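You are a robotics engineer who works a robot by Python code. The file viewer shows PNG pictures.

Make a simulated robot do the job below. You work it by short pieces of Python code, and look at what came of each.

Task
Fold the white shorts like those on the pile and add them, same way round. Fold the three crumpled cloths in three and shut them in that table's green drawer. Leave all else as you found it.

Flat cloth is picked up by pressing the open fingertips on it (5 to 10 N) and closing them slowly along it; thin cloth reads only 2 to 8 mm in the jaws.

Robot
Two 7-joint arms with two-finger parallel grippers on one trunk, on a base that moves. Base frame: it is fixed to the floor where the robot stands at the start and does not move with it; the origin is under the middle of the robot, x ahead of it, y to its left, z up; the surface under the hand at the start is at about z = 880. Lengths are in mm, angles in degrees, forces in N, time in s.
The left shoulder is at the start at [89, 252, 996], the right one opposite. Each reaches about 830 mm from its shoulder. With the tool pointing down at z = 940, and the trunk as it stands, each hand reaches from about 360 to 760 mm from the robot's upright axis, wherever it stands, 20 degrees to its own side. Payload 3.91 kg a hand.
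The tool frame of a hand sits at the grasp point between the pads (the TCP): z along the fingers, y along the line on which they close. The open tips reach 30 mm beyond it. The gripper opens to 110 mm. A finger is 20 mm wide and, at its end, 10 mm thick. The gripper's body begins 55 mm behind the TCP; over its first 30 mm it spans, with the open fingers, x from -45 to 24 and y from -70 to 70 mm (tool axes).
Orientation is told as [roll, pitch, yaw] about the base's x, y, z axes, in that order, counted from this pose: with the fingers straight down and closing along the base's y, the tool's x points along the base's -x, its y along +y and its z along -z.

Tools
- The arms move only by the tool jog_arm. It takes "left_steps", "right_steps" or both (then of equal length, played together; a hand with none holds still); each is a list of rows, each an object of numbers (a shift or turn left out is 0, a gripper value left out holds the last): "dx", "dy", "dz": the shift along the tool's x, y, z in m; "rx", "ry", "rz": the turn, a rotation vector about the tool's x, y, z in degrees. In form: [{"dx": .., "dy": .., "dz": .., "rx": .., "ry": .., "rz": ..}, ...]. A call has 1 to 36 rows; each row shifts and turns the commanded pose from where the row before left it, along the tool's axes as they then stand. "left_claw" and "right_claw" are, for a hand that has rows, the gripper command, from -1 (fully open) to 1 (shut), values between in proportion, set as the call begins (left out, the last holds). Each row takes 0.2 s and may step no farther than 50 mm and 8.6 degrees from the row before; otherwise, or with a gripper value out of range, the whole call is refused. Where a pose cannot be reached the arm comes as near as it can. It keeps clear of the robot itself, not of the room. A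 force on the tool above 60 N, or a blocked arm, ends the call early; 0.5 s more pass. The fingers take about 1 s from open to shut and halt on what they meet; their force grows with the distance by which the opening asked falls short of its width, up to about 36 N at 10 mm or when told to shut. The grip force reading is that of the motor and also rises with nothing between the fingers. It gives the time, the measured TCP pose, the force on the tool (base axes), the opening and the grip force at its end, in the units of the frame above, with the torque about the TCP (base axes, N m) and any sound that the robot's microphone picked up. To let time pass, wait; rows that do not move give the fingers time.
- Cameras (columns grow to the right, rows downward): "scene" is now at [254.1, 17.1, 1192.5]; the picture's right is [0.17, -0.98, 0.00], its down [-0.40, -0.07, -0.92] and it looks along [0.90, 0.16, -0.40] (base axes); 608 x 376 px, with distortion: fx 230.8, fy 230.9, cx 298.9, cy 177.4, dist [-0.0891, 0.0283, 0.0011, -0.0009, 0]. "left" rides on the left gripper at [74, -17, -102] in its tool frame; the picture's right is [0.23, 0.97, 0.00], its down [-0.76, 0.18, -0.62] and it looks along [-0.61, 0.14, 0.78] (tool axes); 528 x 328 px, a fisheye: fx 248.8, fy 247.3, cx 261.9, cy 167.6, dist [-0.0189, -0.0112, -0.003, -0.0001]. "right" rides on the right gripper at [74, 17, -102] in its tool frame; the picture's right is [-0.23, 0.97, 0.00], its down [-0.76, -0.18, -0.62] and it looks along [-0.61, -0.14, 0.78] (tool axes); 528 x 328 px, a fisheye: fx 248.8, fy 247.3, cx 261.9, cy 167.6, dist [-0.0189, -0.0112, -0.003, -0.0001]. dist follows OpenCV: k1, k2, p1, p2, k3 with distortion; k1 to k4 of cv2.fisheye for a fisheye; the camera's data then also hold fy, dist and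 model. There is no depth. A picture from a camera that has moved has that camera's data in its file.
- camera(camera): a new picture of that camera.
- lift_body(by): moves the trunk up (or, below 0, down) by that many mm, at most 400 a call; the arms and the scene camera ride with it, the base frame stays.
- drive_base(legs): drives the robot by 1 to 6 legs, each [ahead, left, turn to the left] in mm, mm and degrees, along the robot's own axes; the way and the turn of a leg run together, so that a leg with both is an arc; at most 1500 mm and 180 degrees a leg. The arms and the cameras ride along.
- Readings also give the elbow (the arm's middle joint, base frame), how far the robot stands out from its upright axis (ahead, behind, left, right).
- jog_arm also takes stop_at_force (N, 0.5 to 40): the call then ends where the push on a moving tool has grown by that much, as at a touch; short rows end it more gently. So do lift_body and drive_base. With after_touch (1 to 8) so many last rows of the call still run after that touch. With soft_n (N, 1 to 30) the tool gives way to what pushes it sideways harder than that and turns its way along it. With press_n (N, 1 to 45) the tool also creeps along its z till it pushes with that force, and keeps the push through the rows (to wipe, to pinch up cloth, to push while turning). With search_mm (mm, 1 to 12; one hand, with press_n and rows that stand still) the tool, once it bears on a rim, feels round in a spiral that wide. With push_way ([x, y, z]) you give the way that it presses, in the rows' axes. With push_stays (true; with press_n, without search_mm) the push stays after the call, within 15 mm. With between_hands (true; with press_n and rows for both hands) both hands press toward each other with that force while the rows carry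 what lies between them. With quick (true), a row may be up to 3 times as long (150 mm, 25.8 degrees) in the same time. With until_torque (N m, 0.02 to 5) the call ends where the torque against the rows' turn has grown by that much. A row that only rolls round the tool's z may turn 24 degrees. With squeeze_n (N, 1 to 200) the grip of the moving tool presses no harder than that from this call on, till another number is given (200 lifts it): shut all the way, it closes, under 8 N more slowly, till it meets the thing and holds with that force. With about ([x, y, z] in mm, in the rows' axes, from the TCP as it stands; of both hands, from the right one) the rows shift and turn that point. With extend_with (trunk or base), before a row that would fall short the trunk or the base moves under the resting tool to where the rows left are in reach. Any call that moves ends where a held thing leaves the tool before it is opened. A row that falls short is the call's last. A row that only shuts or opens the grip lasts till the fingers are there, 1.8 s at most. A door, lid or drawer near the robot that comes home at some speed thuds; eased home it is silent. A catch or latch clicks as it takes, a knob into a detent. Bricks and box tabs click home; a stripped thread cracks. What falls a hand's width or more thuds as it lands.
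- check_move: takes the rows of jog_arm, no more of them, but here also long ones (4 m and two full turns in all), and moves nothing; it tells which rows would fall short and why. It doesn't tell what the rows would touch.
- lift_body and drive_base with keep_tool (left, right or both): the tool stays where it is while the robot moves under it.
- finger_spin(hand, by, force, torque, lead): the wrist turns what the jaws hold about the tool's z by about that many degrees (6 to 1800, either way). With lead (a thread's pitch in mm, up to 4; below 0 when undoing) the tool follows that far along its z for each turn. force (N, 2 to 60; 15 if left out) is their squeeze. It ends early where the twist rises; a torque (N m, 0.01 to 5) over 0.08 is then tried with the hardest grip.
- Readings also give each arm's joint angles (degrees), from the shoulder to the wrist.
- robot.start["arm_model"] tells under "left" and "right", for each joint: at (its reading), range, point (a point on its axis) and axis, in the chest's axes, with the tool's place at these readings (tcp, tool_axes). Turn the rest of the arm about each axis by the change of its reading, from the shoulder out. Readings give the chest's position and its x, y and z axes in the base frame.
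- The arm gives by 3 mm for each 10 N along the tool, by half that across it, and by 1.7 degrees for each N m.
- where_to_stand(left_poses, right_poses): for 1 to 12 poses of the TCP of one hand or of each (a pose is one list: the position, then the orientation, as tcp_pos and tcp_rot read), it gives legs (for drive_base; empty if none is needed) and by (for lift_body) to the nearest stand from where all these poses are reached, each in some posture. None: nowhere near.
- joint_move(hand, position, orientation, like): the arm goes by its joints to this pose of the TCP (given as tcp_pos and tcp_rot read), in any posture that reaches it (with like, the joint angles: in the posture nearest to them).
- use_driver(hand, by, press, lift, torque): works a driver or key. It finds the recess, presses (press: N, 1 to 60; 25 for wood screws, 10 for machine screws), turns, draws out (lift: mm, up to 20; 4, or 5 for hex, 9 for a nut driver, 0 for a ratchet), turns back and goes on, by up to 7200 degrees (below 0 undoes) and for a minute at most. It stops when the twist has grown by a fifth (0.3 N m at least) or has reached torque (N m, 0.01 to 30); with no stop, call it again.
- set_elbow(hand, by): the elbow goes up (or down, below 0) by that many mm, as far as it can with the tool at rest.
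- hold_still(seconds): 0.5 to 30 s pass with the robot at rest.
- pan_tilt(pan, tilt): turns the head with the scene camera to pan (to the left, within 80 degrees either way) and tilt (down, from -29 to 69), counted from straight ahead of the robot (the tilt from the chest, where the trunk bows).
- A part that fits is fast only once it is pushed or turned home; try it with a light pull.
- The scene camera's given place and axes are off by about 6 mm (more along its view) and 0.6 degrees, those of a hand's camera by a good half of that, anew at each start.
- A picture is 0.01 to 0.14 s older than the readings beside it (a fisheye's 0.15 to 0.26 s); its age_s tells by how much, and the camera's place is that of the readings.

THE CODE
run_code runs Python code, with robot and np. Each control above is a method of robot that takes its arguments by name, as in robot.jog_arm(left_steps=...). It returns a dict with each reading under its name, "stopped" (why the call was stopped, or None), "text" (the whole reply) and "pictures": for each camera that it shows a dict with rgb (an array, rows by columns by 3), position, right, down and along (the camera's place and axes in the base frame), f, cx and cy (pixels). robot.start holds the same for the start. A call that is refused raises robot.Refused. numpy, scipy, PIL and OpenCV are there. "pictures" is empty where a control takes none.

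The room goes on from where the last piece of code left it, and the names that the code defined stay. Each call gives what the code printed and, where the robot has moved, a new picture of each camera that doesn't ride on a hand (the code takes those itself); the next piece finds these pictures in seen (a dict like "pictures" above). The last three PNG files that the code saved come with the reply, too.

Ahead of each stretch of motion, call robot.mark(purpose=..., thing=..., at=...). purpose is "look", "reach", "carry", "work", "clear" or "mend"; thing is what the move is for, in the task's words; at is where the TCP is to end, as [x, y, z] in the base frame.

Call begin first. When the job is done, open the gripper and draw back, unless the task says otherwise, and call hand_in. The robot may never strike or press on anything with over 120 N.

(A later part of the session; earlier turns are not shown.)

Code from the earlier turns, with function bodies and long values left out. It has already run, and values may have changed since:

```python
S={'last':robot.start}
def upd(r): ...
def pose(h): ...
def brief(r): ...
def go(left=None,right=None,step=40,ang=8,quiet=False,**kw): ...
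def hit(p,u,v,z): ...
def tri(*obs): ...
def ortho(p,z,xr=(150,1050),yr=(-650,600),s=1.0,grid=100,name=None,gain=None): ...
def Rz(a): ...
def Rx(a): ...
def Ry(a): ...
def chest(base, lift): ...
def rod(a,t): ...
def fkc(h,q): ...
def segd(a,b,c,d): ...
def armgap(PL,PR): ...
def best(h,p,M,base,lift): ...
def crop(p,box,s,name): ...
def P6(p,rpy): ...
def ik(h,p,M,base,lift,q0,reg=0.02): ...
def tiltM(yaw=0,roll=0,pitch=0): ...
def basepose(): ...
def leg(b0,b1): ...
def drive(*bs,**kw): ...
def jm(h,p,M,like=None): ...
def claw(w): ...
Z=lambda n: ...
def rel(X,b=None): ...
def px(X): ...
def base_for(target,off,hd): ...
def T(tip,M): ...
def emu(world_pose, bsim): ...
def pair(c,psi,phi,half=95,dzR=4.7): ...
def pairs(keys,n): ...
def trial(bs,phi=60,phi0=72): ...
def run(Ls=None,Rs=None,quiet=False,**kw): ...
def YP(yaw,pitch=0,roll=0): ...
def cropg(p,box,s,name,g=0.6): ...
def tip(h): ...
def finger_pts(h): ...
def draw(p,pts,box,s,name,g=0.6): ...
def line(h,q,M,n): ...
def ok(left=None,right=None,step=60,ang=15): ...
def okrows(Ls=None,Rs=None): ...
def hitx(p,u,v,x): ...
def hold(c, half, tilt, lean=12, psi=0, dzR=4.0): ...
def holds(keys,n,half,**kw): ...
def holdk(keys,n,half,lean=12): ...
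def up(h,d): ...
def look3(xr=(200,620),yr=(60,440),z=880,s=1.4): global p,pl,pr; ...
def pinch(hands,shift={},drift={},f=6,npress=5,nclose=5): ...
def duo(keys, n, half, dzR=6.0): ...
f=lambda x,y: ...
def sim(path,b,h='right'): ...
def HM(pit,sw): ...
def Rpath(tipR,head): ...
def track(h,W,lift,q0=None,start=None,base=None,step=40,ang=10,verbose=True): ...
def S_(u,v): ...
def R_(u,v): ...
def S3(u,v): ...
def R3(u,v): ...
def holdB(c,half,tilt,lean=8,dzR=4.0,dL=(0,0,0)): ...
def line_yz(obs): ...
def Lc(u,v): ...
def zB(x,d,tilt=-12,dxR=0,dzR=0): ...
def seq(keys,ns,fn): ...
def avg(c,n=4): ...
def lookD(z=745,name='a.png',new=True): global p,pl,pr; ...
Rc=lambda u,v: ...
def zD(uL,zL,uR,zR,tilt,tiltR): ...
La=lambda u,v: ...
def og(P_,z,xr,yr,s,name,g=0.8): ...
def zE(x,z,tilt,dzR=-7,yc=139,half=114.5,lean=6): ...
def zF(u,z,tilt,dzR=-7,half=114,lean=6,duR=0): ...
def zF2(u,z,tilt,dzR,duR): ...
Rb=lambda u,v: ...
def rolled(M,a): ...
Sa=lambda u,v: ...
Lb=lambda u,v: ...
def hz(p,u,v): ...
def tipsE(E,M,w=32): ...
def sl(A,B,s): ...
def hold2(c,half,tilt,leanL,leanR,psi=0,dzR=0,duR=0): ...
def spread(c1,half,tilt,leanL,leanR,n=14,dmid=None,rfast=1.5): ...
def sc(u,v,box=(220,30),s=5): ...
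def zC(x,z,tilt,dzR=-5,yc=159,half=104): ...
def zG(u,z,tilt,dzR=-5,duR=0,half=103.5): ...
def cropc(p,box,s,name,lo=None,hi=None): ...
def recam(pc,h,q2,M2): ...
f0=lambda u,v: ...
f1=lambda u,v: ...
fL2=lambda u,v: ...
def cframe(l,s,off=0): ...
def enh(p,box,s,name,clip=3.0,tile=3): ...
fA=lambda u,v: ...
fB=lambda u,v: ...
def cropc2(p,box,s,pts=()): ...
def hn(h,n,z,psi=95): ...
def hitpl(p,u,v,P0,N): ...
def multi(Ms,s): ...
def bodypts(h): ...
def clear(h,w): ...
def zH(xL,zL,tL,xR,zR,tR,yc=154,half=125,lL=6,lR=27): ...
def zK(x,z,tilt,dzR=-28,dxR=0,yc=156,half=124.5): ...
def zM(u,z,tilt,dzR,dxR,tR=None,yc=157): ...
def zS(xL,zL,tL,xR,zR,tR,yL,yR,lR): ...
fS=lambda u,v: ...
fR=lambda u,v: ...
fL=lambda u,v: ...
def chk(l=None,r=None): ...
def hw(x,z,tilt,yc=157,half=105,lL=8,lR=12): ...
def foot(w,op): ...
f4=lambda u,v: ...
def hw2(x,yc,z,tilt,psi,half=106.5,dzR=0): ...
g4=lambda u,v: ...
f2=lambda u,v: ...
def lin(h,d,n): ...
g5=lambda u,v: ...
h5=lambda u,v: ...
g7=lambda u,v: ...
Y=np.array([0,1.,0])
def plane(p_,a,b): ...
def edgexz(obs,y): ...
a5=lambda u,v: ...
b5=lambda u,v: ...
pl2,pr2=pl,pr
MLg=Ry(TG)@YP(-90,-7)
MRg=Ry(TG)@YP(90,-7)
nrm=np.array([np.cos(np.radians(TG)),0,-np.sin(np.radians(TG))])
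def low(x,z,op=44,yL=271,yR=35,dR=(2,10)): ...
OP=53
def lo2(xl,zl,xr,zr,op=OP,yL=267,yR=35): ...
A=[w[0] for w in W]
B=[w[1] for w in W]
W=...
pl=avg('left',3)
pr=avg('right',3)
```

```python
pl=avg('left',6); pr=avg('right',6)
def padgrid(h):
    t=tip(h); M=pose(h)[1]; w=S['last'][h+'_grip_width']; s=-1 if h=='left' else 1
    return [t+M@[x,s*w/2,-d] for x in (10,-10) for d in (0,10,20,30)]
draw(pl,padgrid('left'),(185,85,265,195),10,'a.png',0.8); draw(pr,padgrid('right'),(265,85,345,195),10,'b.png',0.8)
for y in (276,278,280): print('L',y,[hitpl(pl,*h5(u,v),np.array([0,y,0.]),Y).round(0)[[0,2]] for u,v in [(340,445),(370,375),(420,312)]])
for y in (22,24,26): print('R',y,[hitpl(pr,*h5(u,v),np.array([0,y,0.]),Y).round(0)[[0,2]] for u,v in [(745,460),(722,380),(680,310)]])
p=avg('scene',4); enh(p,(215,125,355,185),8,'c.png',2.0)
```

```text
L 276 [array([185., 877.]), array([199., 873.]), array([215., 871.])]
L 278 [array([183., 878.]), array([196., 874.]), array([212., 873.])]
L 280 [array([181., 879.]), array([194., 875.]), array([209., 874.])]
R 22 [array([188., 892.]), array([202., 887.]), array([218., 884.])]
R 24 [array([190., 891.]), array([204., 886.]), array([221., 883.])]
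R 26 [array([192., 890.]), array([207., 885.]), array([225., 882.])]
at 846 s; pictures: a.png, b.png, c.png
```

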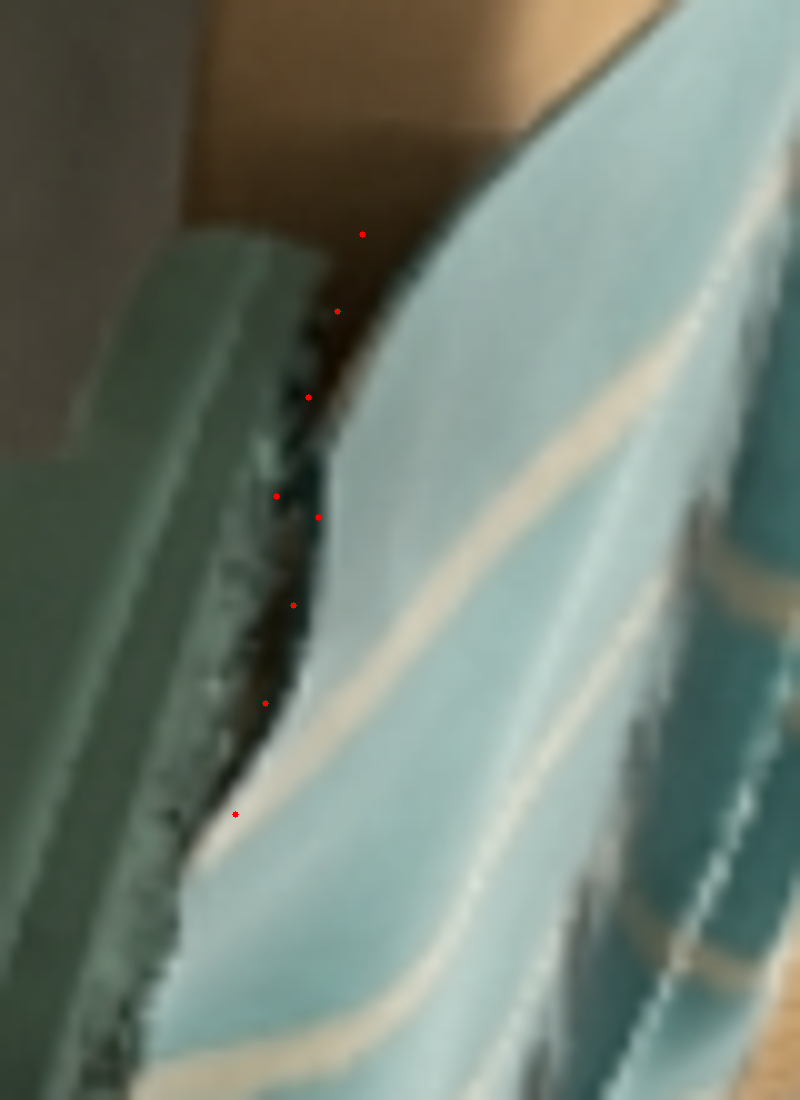

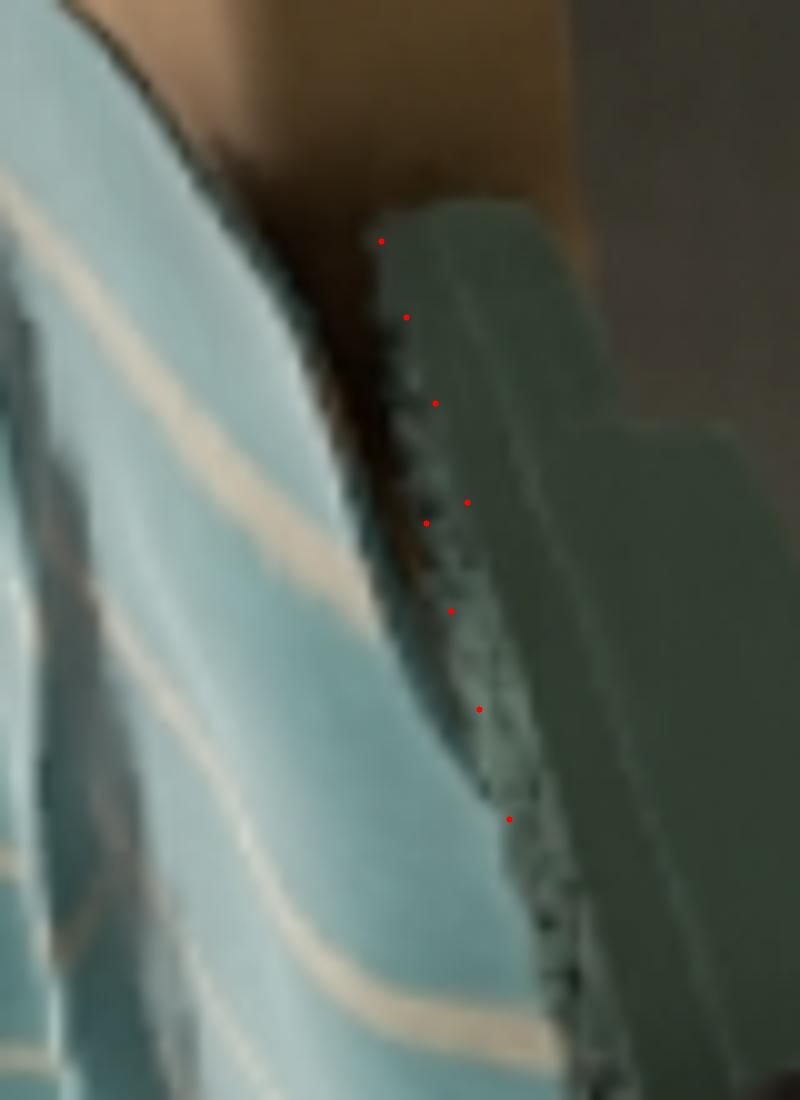

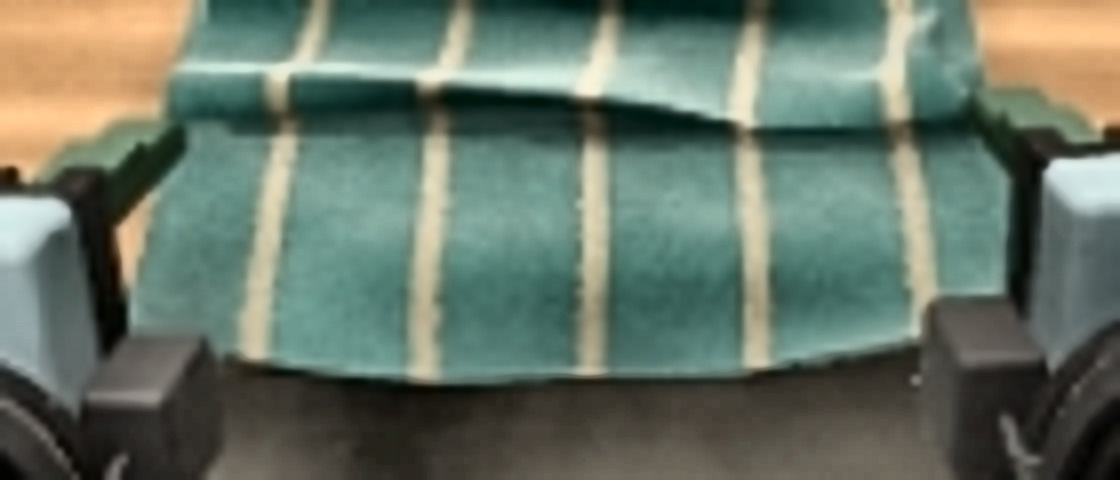

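```python
tl,tr=tip('left'),tip('right')
gl=np.array([205.5,267.5,884]); gr=np.array([210.5,34,893.5])
A=[T(tl+(gl-tl)*s,MLg) for s in (0.15,0.6,1,1)]; B=[T(tr+(gr-tr)*s,MRg) for s in (0.15,0.6,1,1)]
run(A,B,left_claw=1,right_claw=1,squeeze_n=200)
pl=avg('left',3); pr=avg('right',3); p=avg('scene',3)
cropg(pl,(190,60,350,200),6,'a.png',0.8); cropg(pr,(180,60,340,200),6,'b.png',0.8); enh(p,(215,110,355,185),8,'c.png',2.0)
```

```text
t=846.5 stopped=None base=[-386.3, 136.2, -1.1]
 left [177.6, 272.2, 894.3] [70.0, -2.3, -96.8] F[-0.2, -1.1, -0.6] w1.9 g36.0
 right [182.7, 30.3, 903.9] [-70.1, -2.3, 96.6] F[0.0, 0.6, -0.3] w1.9 g35.8
 left joints allow a turn about the tool's z of: [220.0, -260.0] | right joints allow a turn about the tool's z of: [240.0, -220.0]
at 847 s; pictures: scene, a.png, b.png, c.png
```

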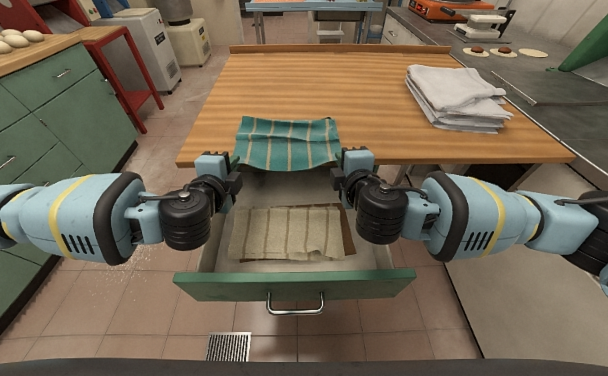

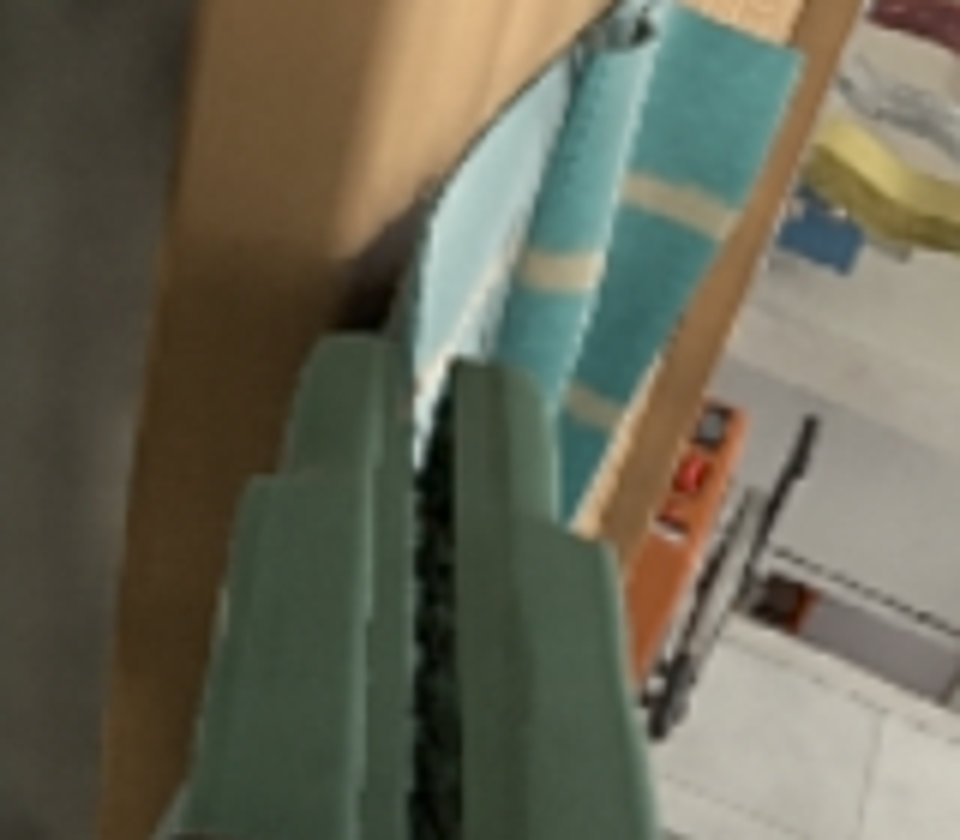

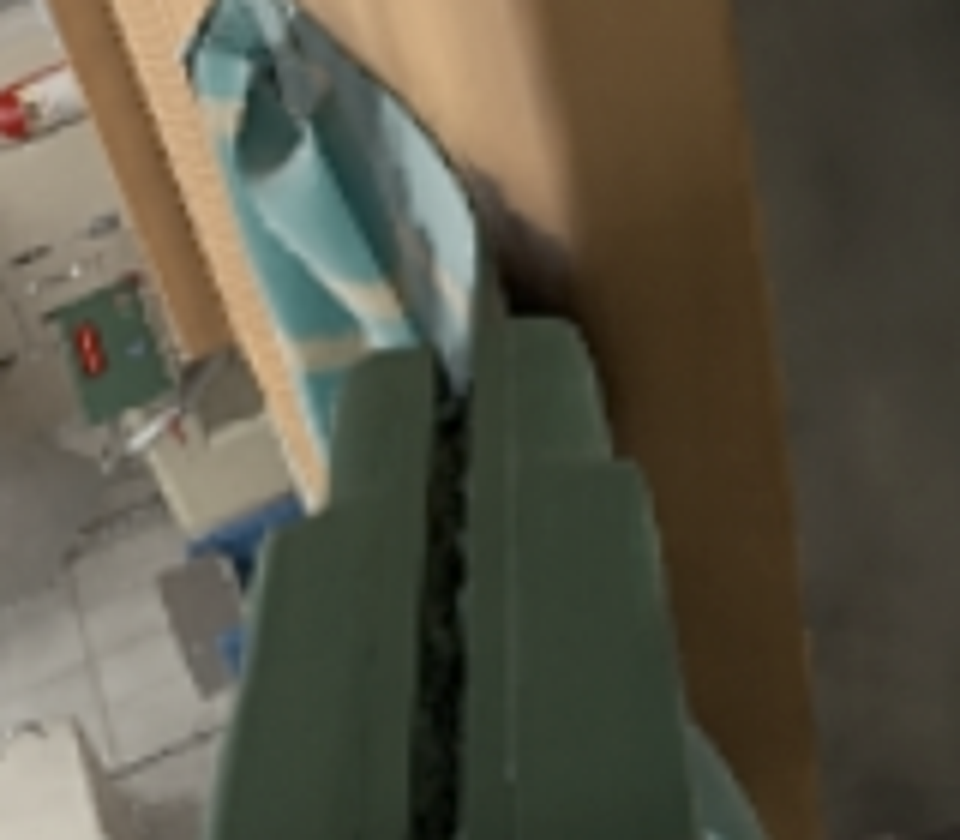

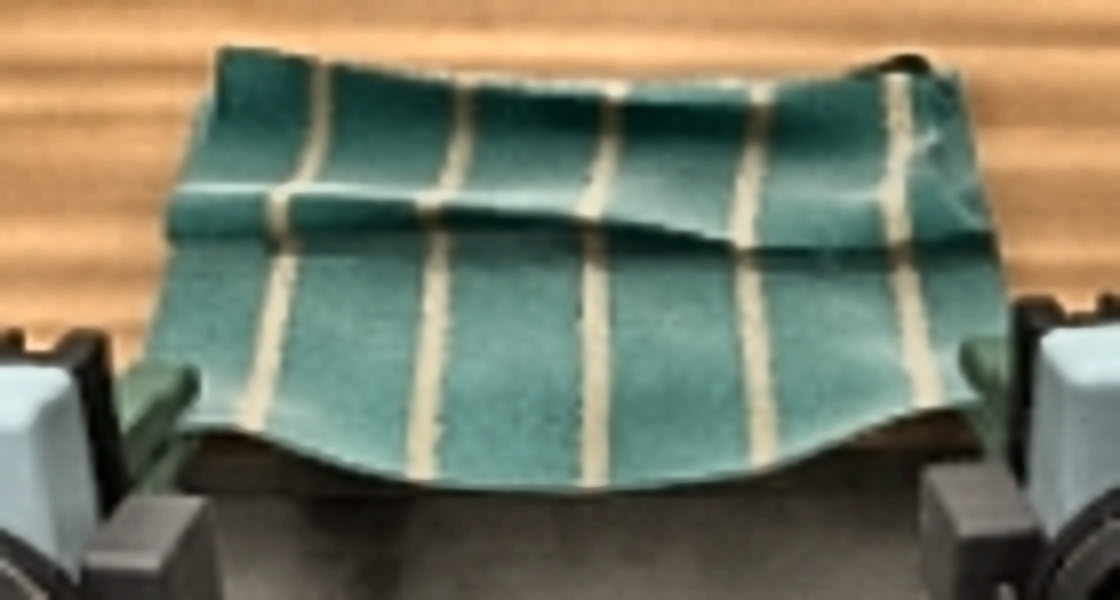

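```python
def tK(x,z,tilt,dzR=6,dxR=2,yc=152,half=117.5,lean=7): return zH(x,z,tilt,x+dxR,z+dzR,tilt,yc,half,lean,lean)
W=[tK(203,915,-64,9,5,151),tK(215,1010,-45,8,4,152),tK(225,1120,-28,6,2,154)]
A=[w[0] for w in W]; B=[w[1] for w in W]
robot.mark(purpose='carry',thing='teal cloth',at=[211,275,1306])
if ok(A,B):
    go(A,B,step=25)
    r=upd(robot.lift_body(by=160)); brief(r)
print(tip('left'),tip('right'))
pl=avg('left',2); pr=avg('right',2); p=avg('scene',3)
cropg(pl,(60,0,470,260),2,'a.png',0.8); cropg(pr,(60,0,470,260),2,'b.png',0.8); enh(p,(170,0,420,280),4,'c.png',2.0)
```

```text
t=849.4 stopped=None base=[-386.3, 136.2, -1.1]
 left [211.1, 274.9, 1145.2] [28.3, -6.0, -93.5] F[-0.1, -0.5, -0.3] w1.9 g36.1
 right [212.7, 33.1, 1151.5] [-28.5, -6.1, 93.5] F[-0.1, 0.0, -0.6] w1.9 g36.6
 left joints allow a turn about the tool's z of: [130.0, -200.0] | right joints allow a turn about the tool's z of: [210.0, -140.0]
t=852.2 stopped=None base=[-386.2, 136.2, -1.1]
 left [214.0, 275.1, 1302.8] [28.2, -6.2, -93.5] F[0.1, -0.5, 0.1] w1.9 g36.1
 right [215.5, 32.6, 1309.0] [-28.2, -6.3, 93.6] F[-0.2, 0.2, 0.3] w1.9 g36.2
[ 227.9757625   271.38446374 1276.51553971] [ 229.46637614   36.38570305 1282.72056336]
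at 855 s; pictures: scene, a.png, b.png, c.png
```

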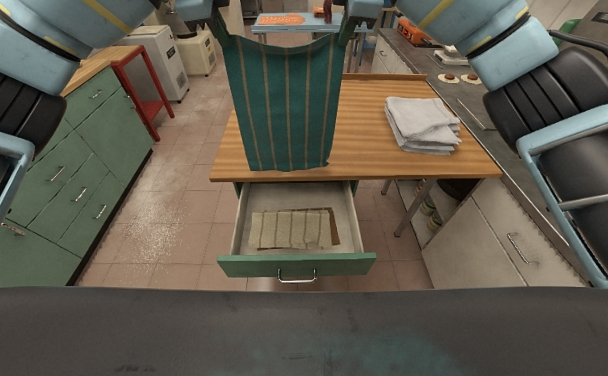

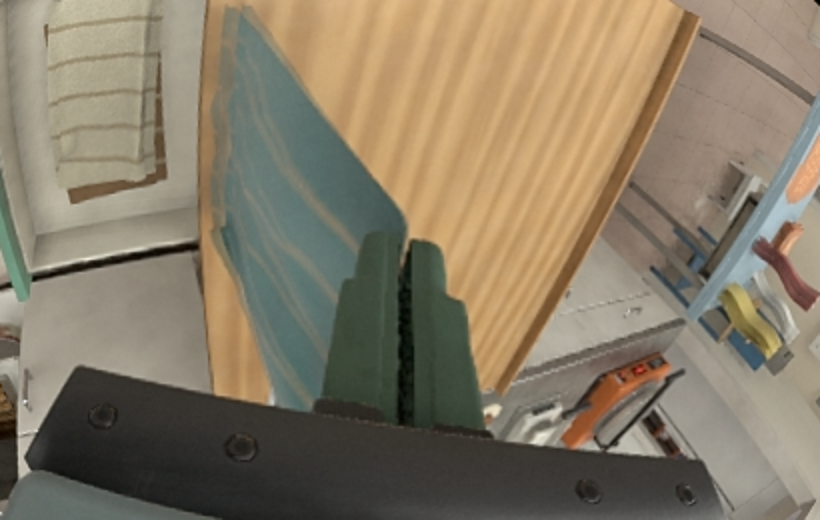

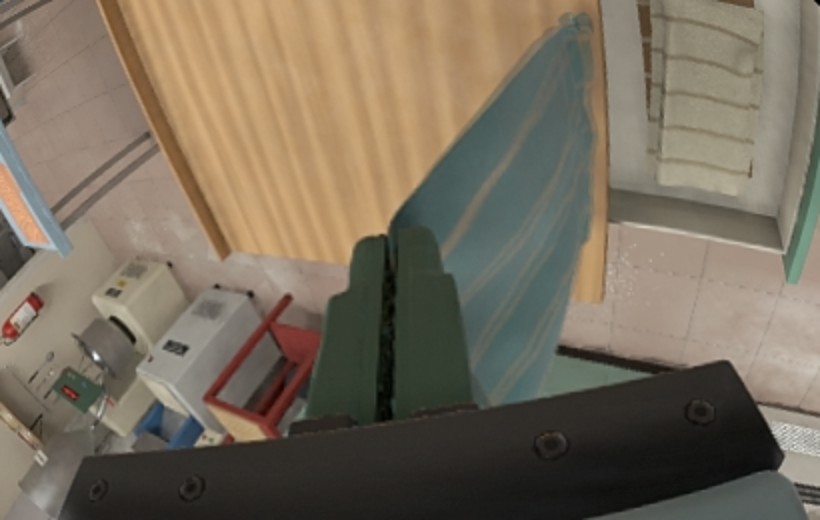

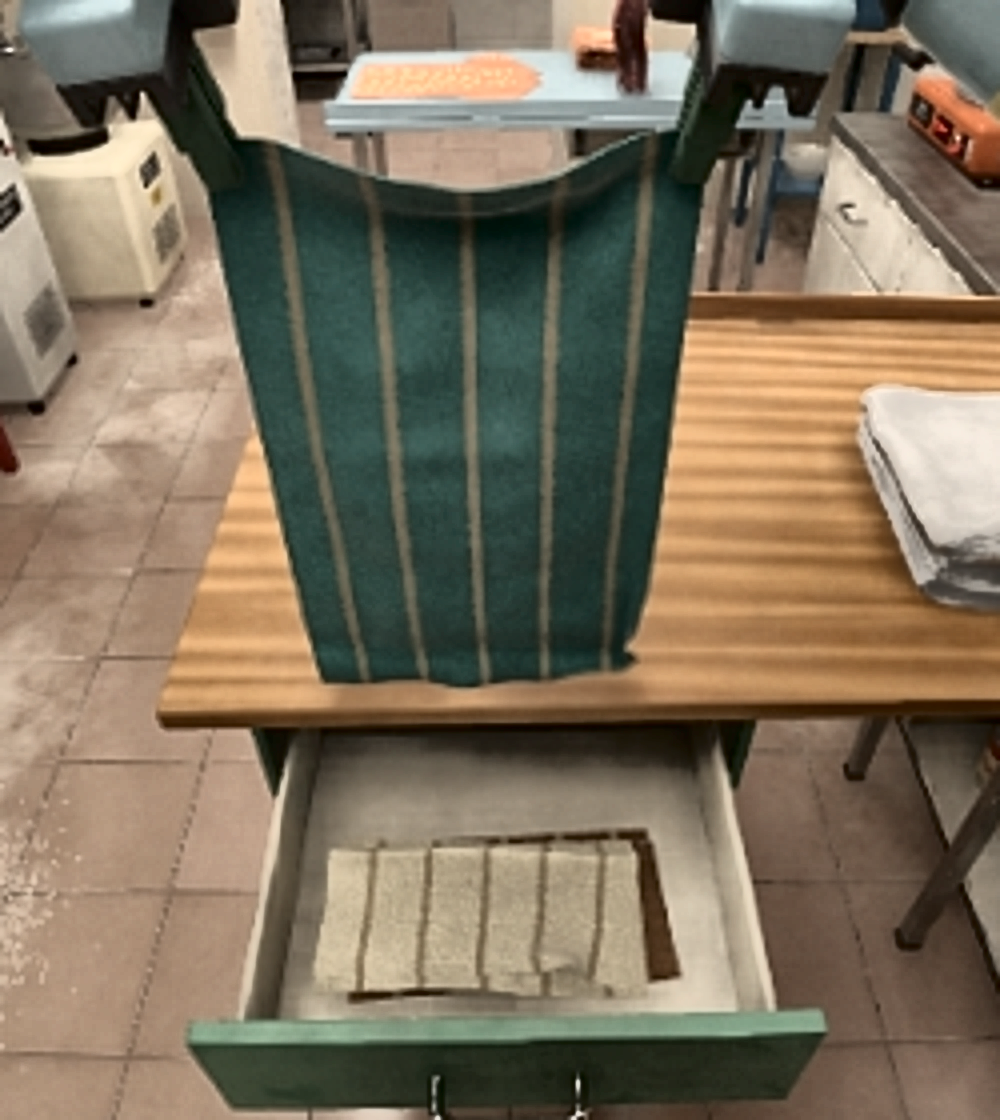

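```python
W=[tK(188,1272,-24,6,2,155,119),tK(180,1235,-18,6,2,156,120),tK(181,1180,-12,6,2,157,120.5)]
A=[w[0] for w in W]; B=[w[1] for w in W]
robot.mark(purpose='carry',thing='teal cloth',at=list(A[-1][0].round()))
if ok(A,B): go(A,B,step=14)
print(tip('left'),tip('right'))
pl=avg('left',2); pr=avg('right',2); p=avg('scene',4)
cropg(pl,(60,0,470,260),2,'a.png',0.8); enh(pr,(230,0,400,140),6,'b.png',2.0); enh(p,(210,30,380,260),5,'c.png',2.0)
```

```text
t=857.6 stopped=None base=[-386.2, 136.2, -1.1]
 left [172.4, 281.0, 1212.5] [12.1, -7.0, -91.3] F[-0.1, -0.1, 0.3] w1.9 g35.8
 right [174.3, 33.0, 1217.4] [-12.2, -6.7, 91.3] F[0.2, 0.2, -0.9] w1.9 g36.2
 left joints allow a turn about the tool's z of: [130.0, -210.0] | right joints allow a turn about the tool's z of: [210.0, -130.0]
[ 178.60583437  277.28339551 1183.38515034] [ 180.56049703   36.56402632 1188.27777664]
at 859 s; pictures: scene, a.png, b.png, c.png
```

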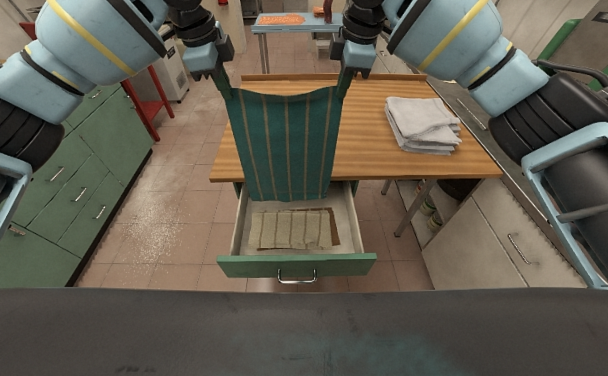

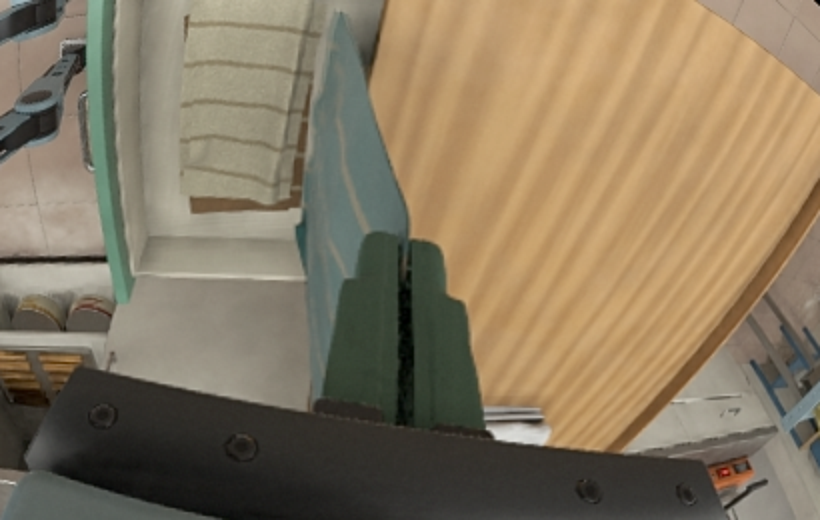

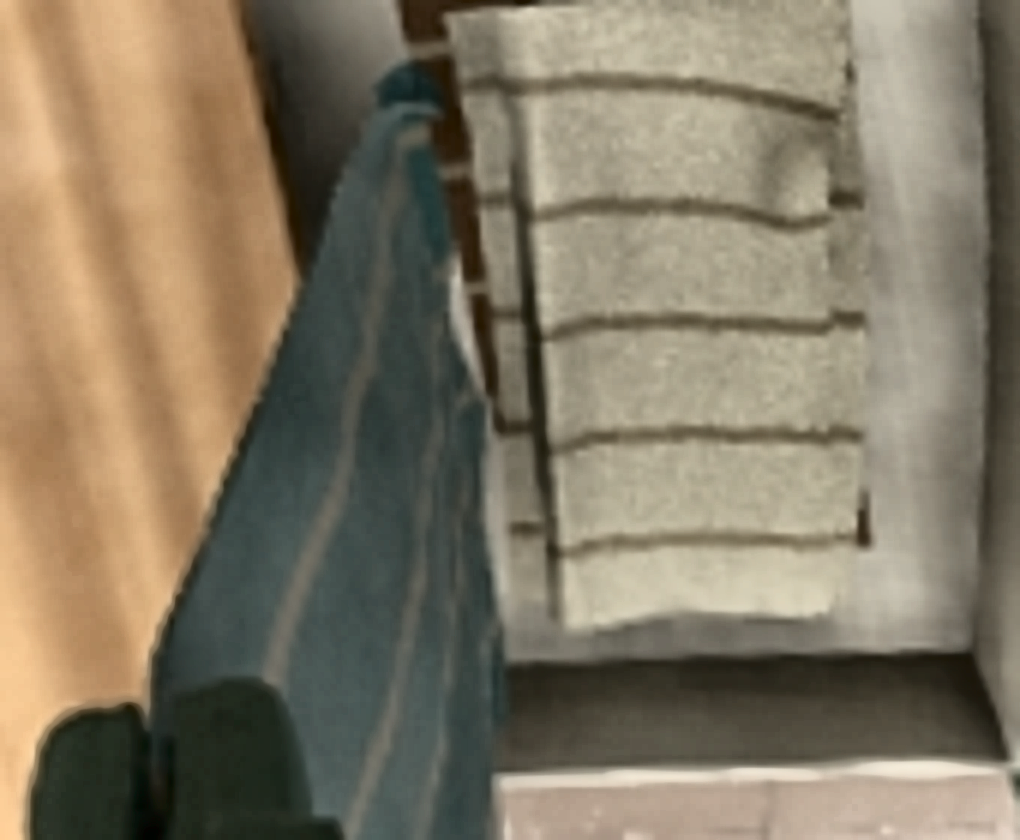

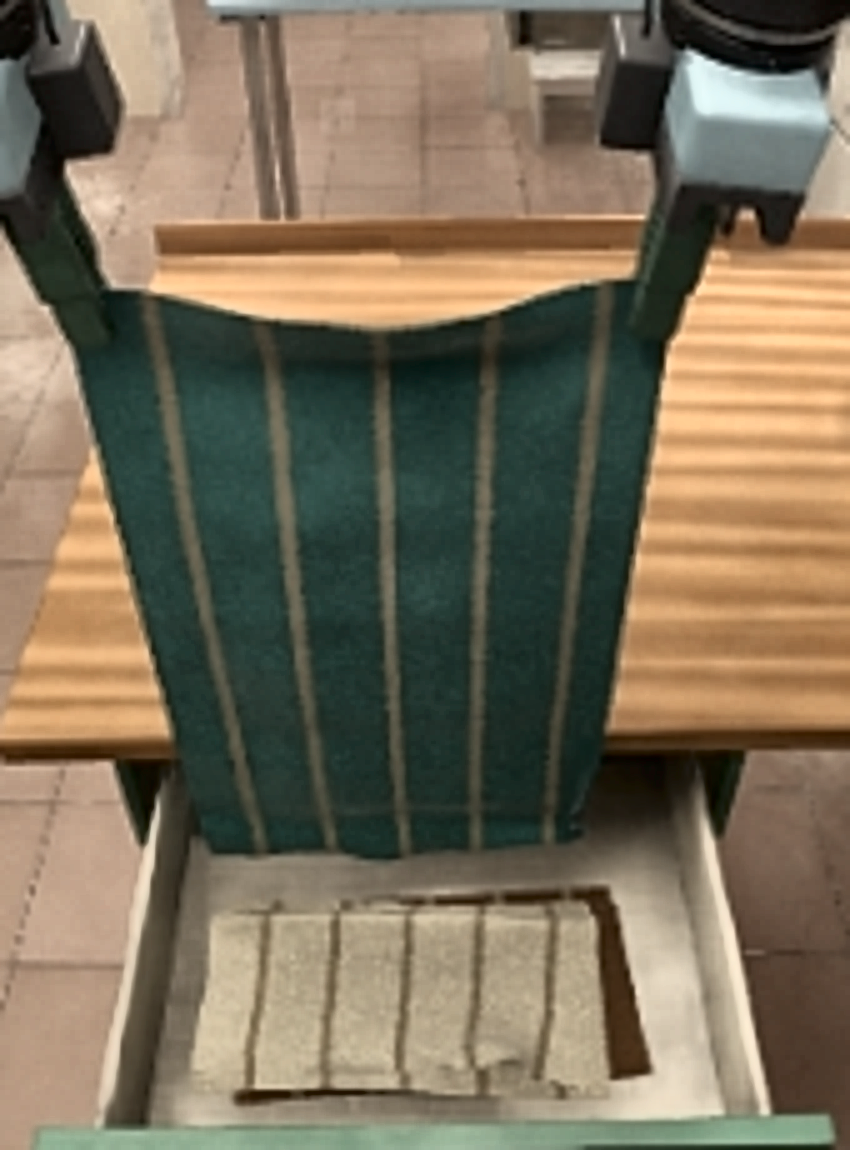

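```python
a_,b_=tK(179,1172,-12,5,2,157,127)
r=go([a_],[b_],step=3,stop_at_force=1.5)
print(tip('left'),tip('right'),np.linalg.norm(tip('left')-tip('right')))
pl=avg('left',3); pr=avg('right',3); p=avg('scene',4)
enh(pl,(150,0,320,140),6,'a.png',2.0); enh(pr,(230,0,400,140),6,'b.png',2.0); enh(p,(210,60,380,260),6,'c.png',2.0)
```

```text
t=860.0 stopped=stopped in row 3 (left hand): the force on the tool changed by as much as was asked; the commanded pose now lies on the row's line, as far along as the tool got base=[-386.3, 136.2, -1.1]
 left [172.0, 282.4, 1208.6] [12.2, -6.7, -91.4] F[-0.1, -2.0, -0.1] w1.9 g36.5
 right [174.2, 30.9, 1213.8] [-12.2, -6.8, 91.3] F[0.0, 2.1, -0.4] w1.9 g35.9
 left joints allow a turn about the tool's z of: [130.0, -210.0] | right joints allow a turn about the tool's z of: [210.0, -130.0] | stopped in row 3 (left hand): the force on the tool changed by as much as was asked; the commanded pose now lies on the row's line, as far along as the tool got
[ 178.2542671   278.82505249 1179.47777664] [ 180.459344     34.51483587 1184.6837919 ] 244.3756266577049
at 860 s; pictures: scene, a.png, b.png, c.png
```

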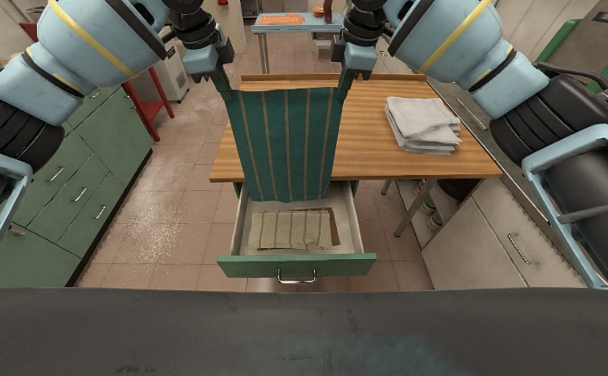

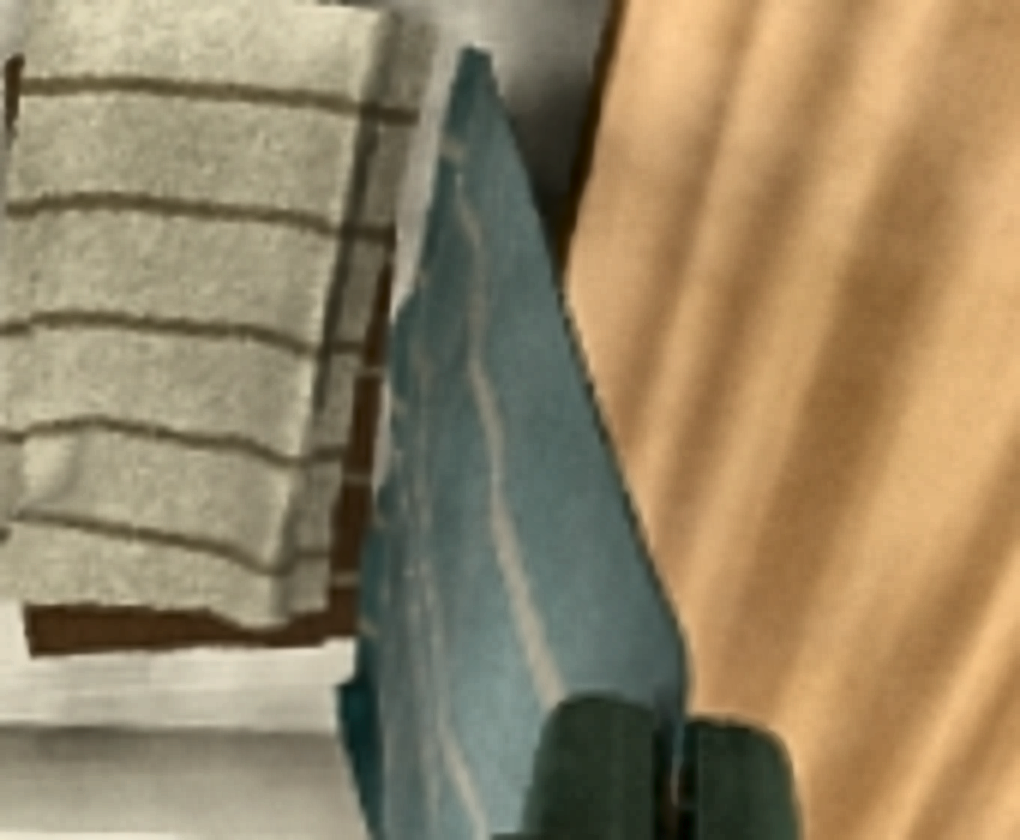

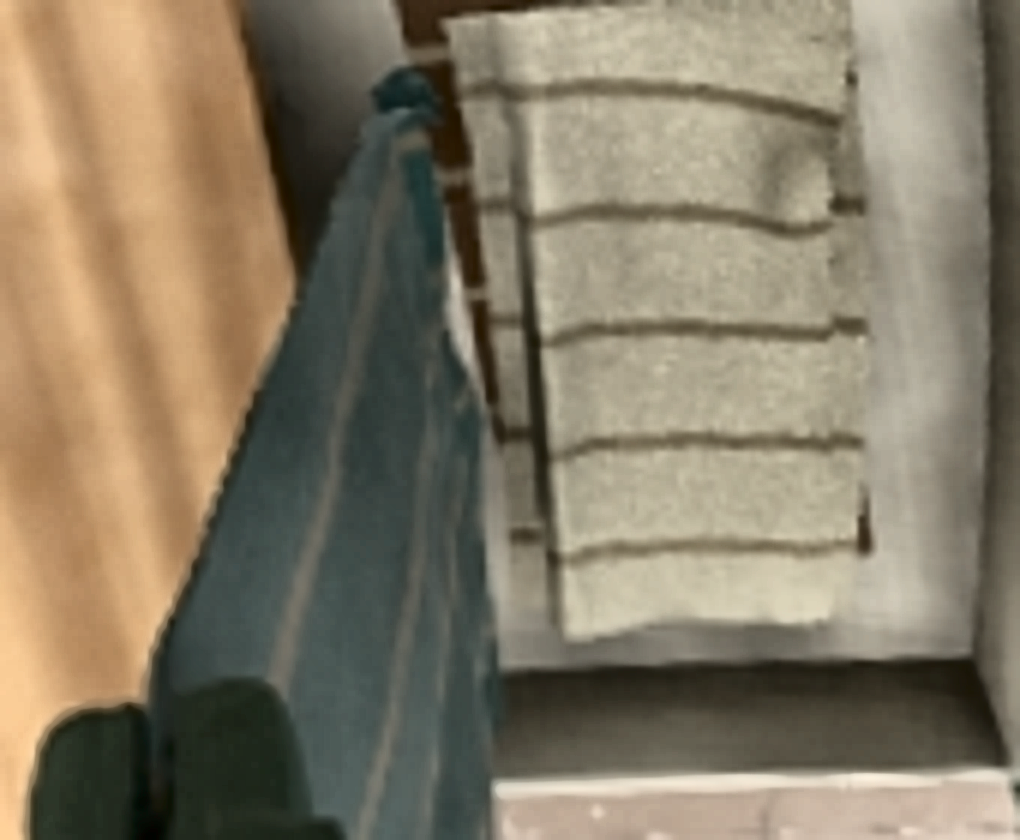

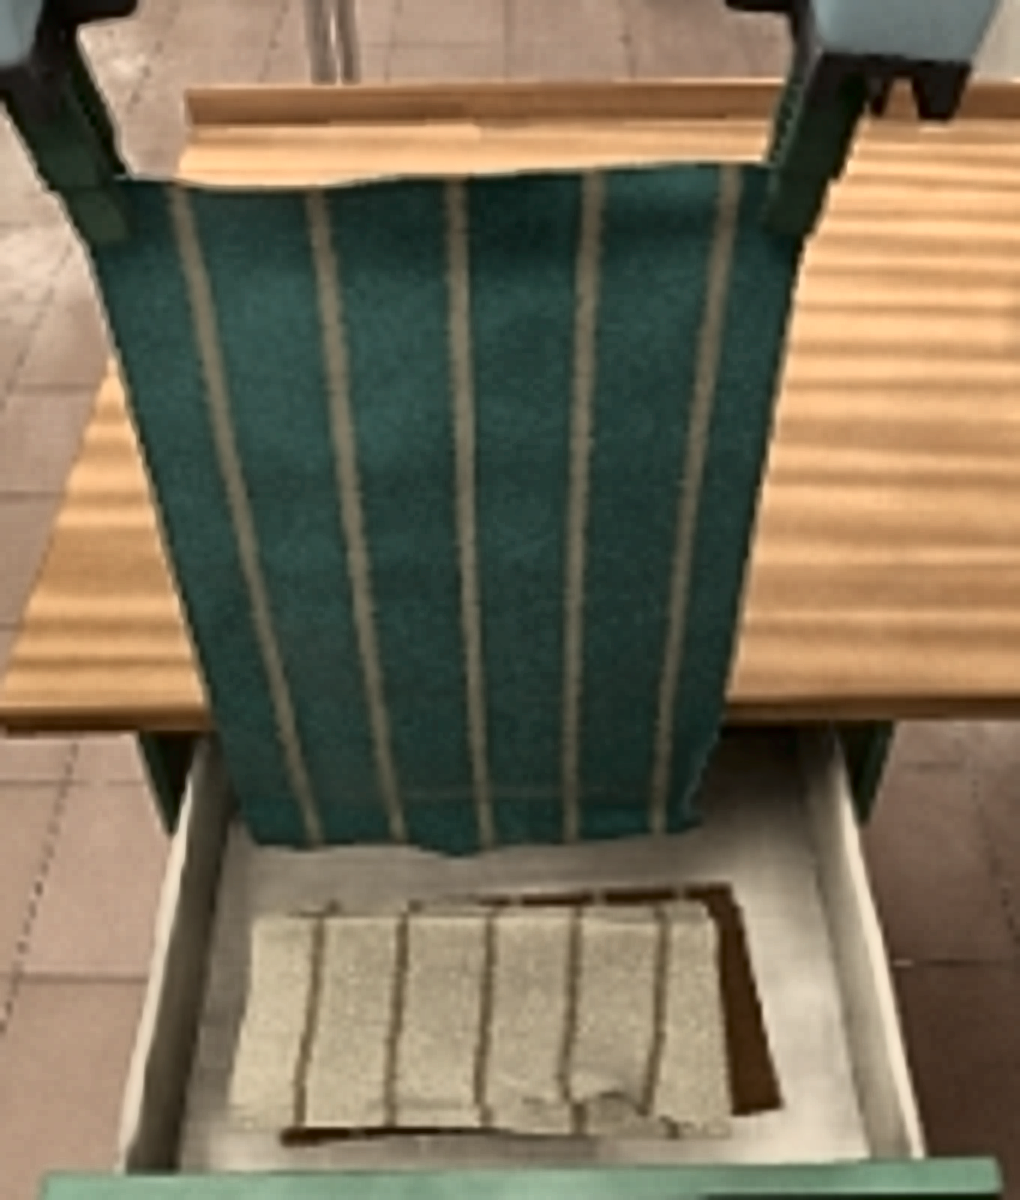

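```python
la=lambda u,v:(150+u/6-.5,v/6-.5); rb=lambda u,v:(230+u/6-.5,v/6-.5); s6=lambda u,v:(210+u/6-.5,60+v/6-.5)
print('BL',tri((pl,*la(465,48)),(p,*s6(255,843))))
print('s1',tri((pl,*la(443,148)),(p,*s6(315,846))))
print('s3 (L)',tri((pl,*la(393,403)),(p,*s6(488,850))),'s3 (R)',tri((pr,*rb(468,398)),(p,*s6(488,850))))
print('s5 (L)',tri((pl,*la(362,627)),(p,*s6(657,835))),'s5 (R)',tri((pr,*rb(425,143)),(p,*s6(657,835))))
print('BR',tri((pr,*rb(412,68)),(p,*s6(700,828))))
print('cream far fold s3',tri((pl,*la(313,350)),(pr,*rb(543,343))),'near s3',tri((pl,*la(28,322)),(pr,*rb(832,333))))
print('cream far fold s1',tri((pl,*la(362,108)),(pr,*rb(555,558))),'s5',tri((pl,*la(280,573)),(pr,*rb(515,92))))
lookD(755,'a.png',new=False)
```

```text
BL (array([179.90236531, 285.15292188, 800.9775741 ]), [np.float64(1.6), np.float64(1.6)])
s1 (array([178.52204604, 250.0073516 , 800.5377802 ]), [np.float64(0.2), np.float64(0.2)])
s3 (L) (array([176.23503986, 152.2917259 , 798.39502452]), [np.float64(0.4), np.float64(0.4)]) s3 (R) (array([179.23347989, 156.61032351, 799.11377713]), [np.float64(5.0), np.float64(5.0)])
s5 (L) (array([176.66370298,  58.9907479 , 807.37562162]), [np.float64(1.4), np.float64(1.4)]) s5 (R) (array([179.39075963,  59.51184577, 807.06463887]), [np.float64(2.0), np.float64(2.0)])
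BR (array([179.43047452,  33.77432755, 811.0299042 ]), [np.float64(0.2), np.float64(0.2)])
cream far fold s3 (array([149.93691483, 156.22842441, 762.90132223]), [np.float64(3.5), np.float64(3.5)]) near s3 (array([ 38.71551664, 160.60240833, 754.96967487]), [np.float64(2.6), np.float64(2.6)])
cream far fold s1 (array([155.21973964, 253.11242132, 761.2953738 ]), [np.float64(4.2), np.float64(4.2)]) s5 (array([146.2587084 ,  55.73627919, 761.67629107]), [np.float64(3.1), np.float64(3.1)])
at 860 s; pictures: a.png
```

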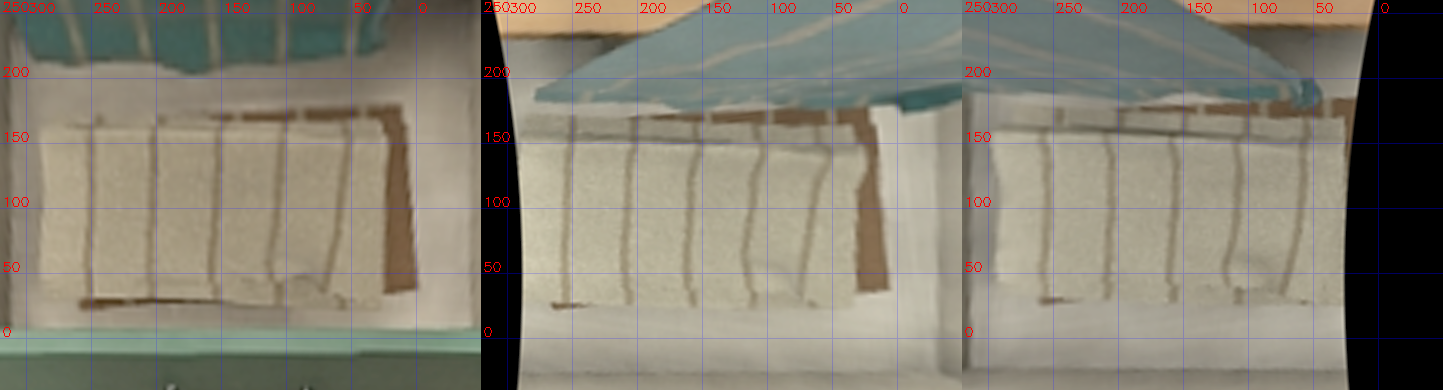

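```python
def tZ(x,z,tilt,dzR=4,dxR=2,yc=156.5,half=121.7): return zH(x,z,tilt,x+dxR,z+dzR,tilt,yc,half,7,7)
t0=tip('left')
A,B=seq([(t0[0],t0[2],-12),(175,1141,-12),(160,1134,-11),(122,1122,-8),(95,1104,-6)],(4,2,4,3),tZ)
robot.mark(purpose='work',thing='teal cloth',at=[16,282,1051])
if okrows(A,B): run(A,B)
pl=avg('left',3); pr=avg('right',3); p=avg('scene',3)
enh(pl,(170,0,360,150),6,'a.png',2.0); enh(pr,(170,0,360,150),6,'b.png',2.0); enh(p,(210,80,380,270),6,'c.png',2.0)
```

```text
t=863.4 stopped=None base=[-386.3, 136.2, -1.1]
 left [92.0, 282.2, 1134.2] [5.9, -7.1, -90.5] F[0.1, -1.0, 0.2] w1.9 g36.1
 right [93.7, 30.6, 1138.1] [-5.8, -7.1, 90.9] F[0.2, 1.3, -0.7] w1.9 g35.7
 left joints allow a turn about the tool's z of: [140.0, -200.0] | right joints allow a turn about the tool's z of: [200.0, -140.0]
at 864 s; pictures: scene, a.png, b.png, c.png
```

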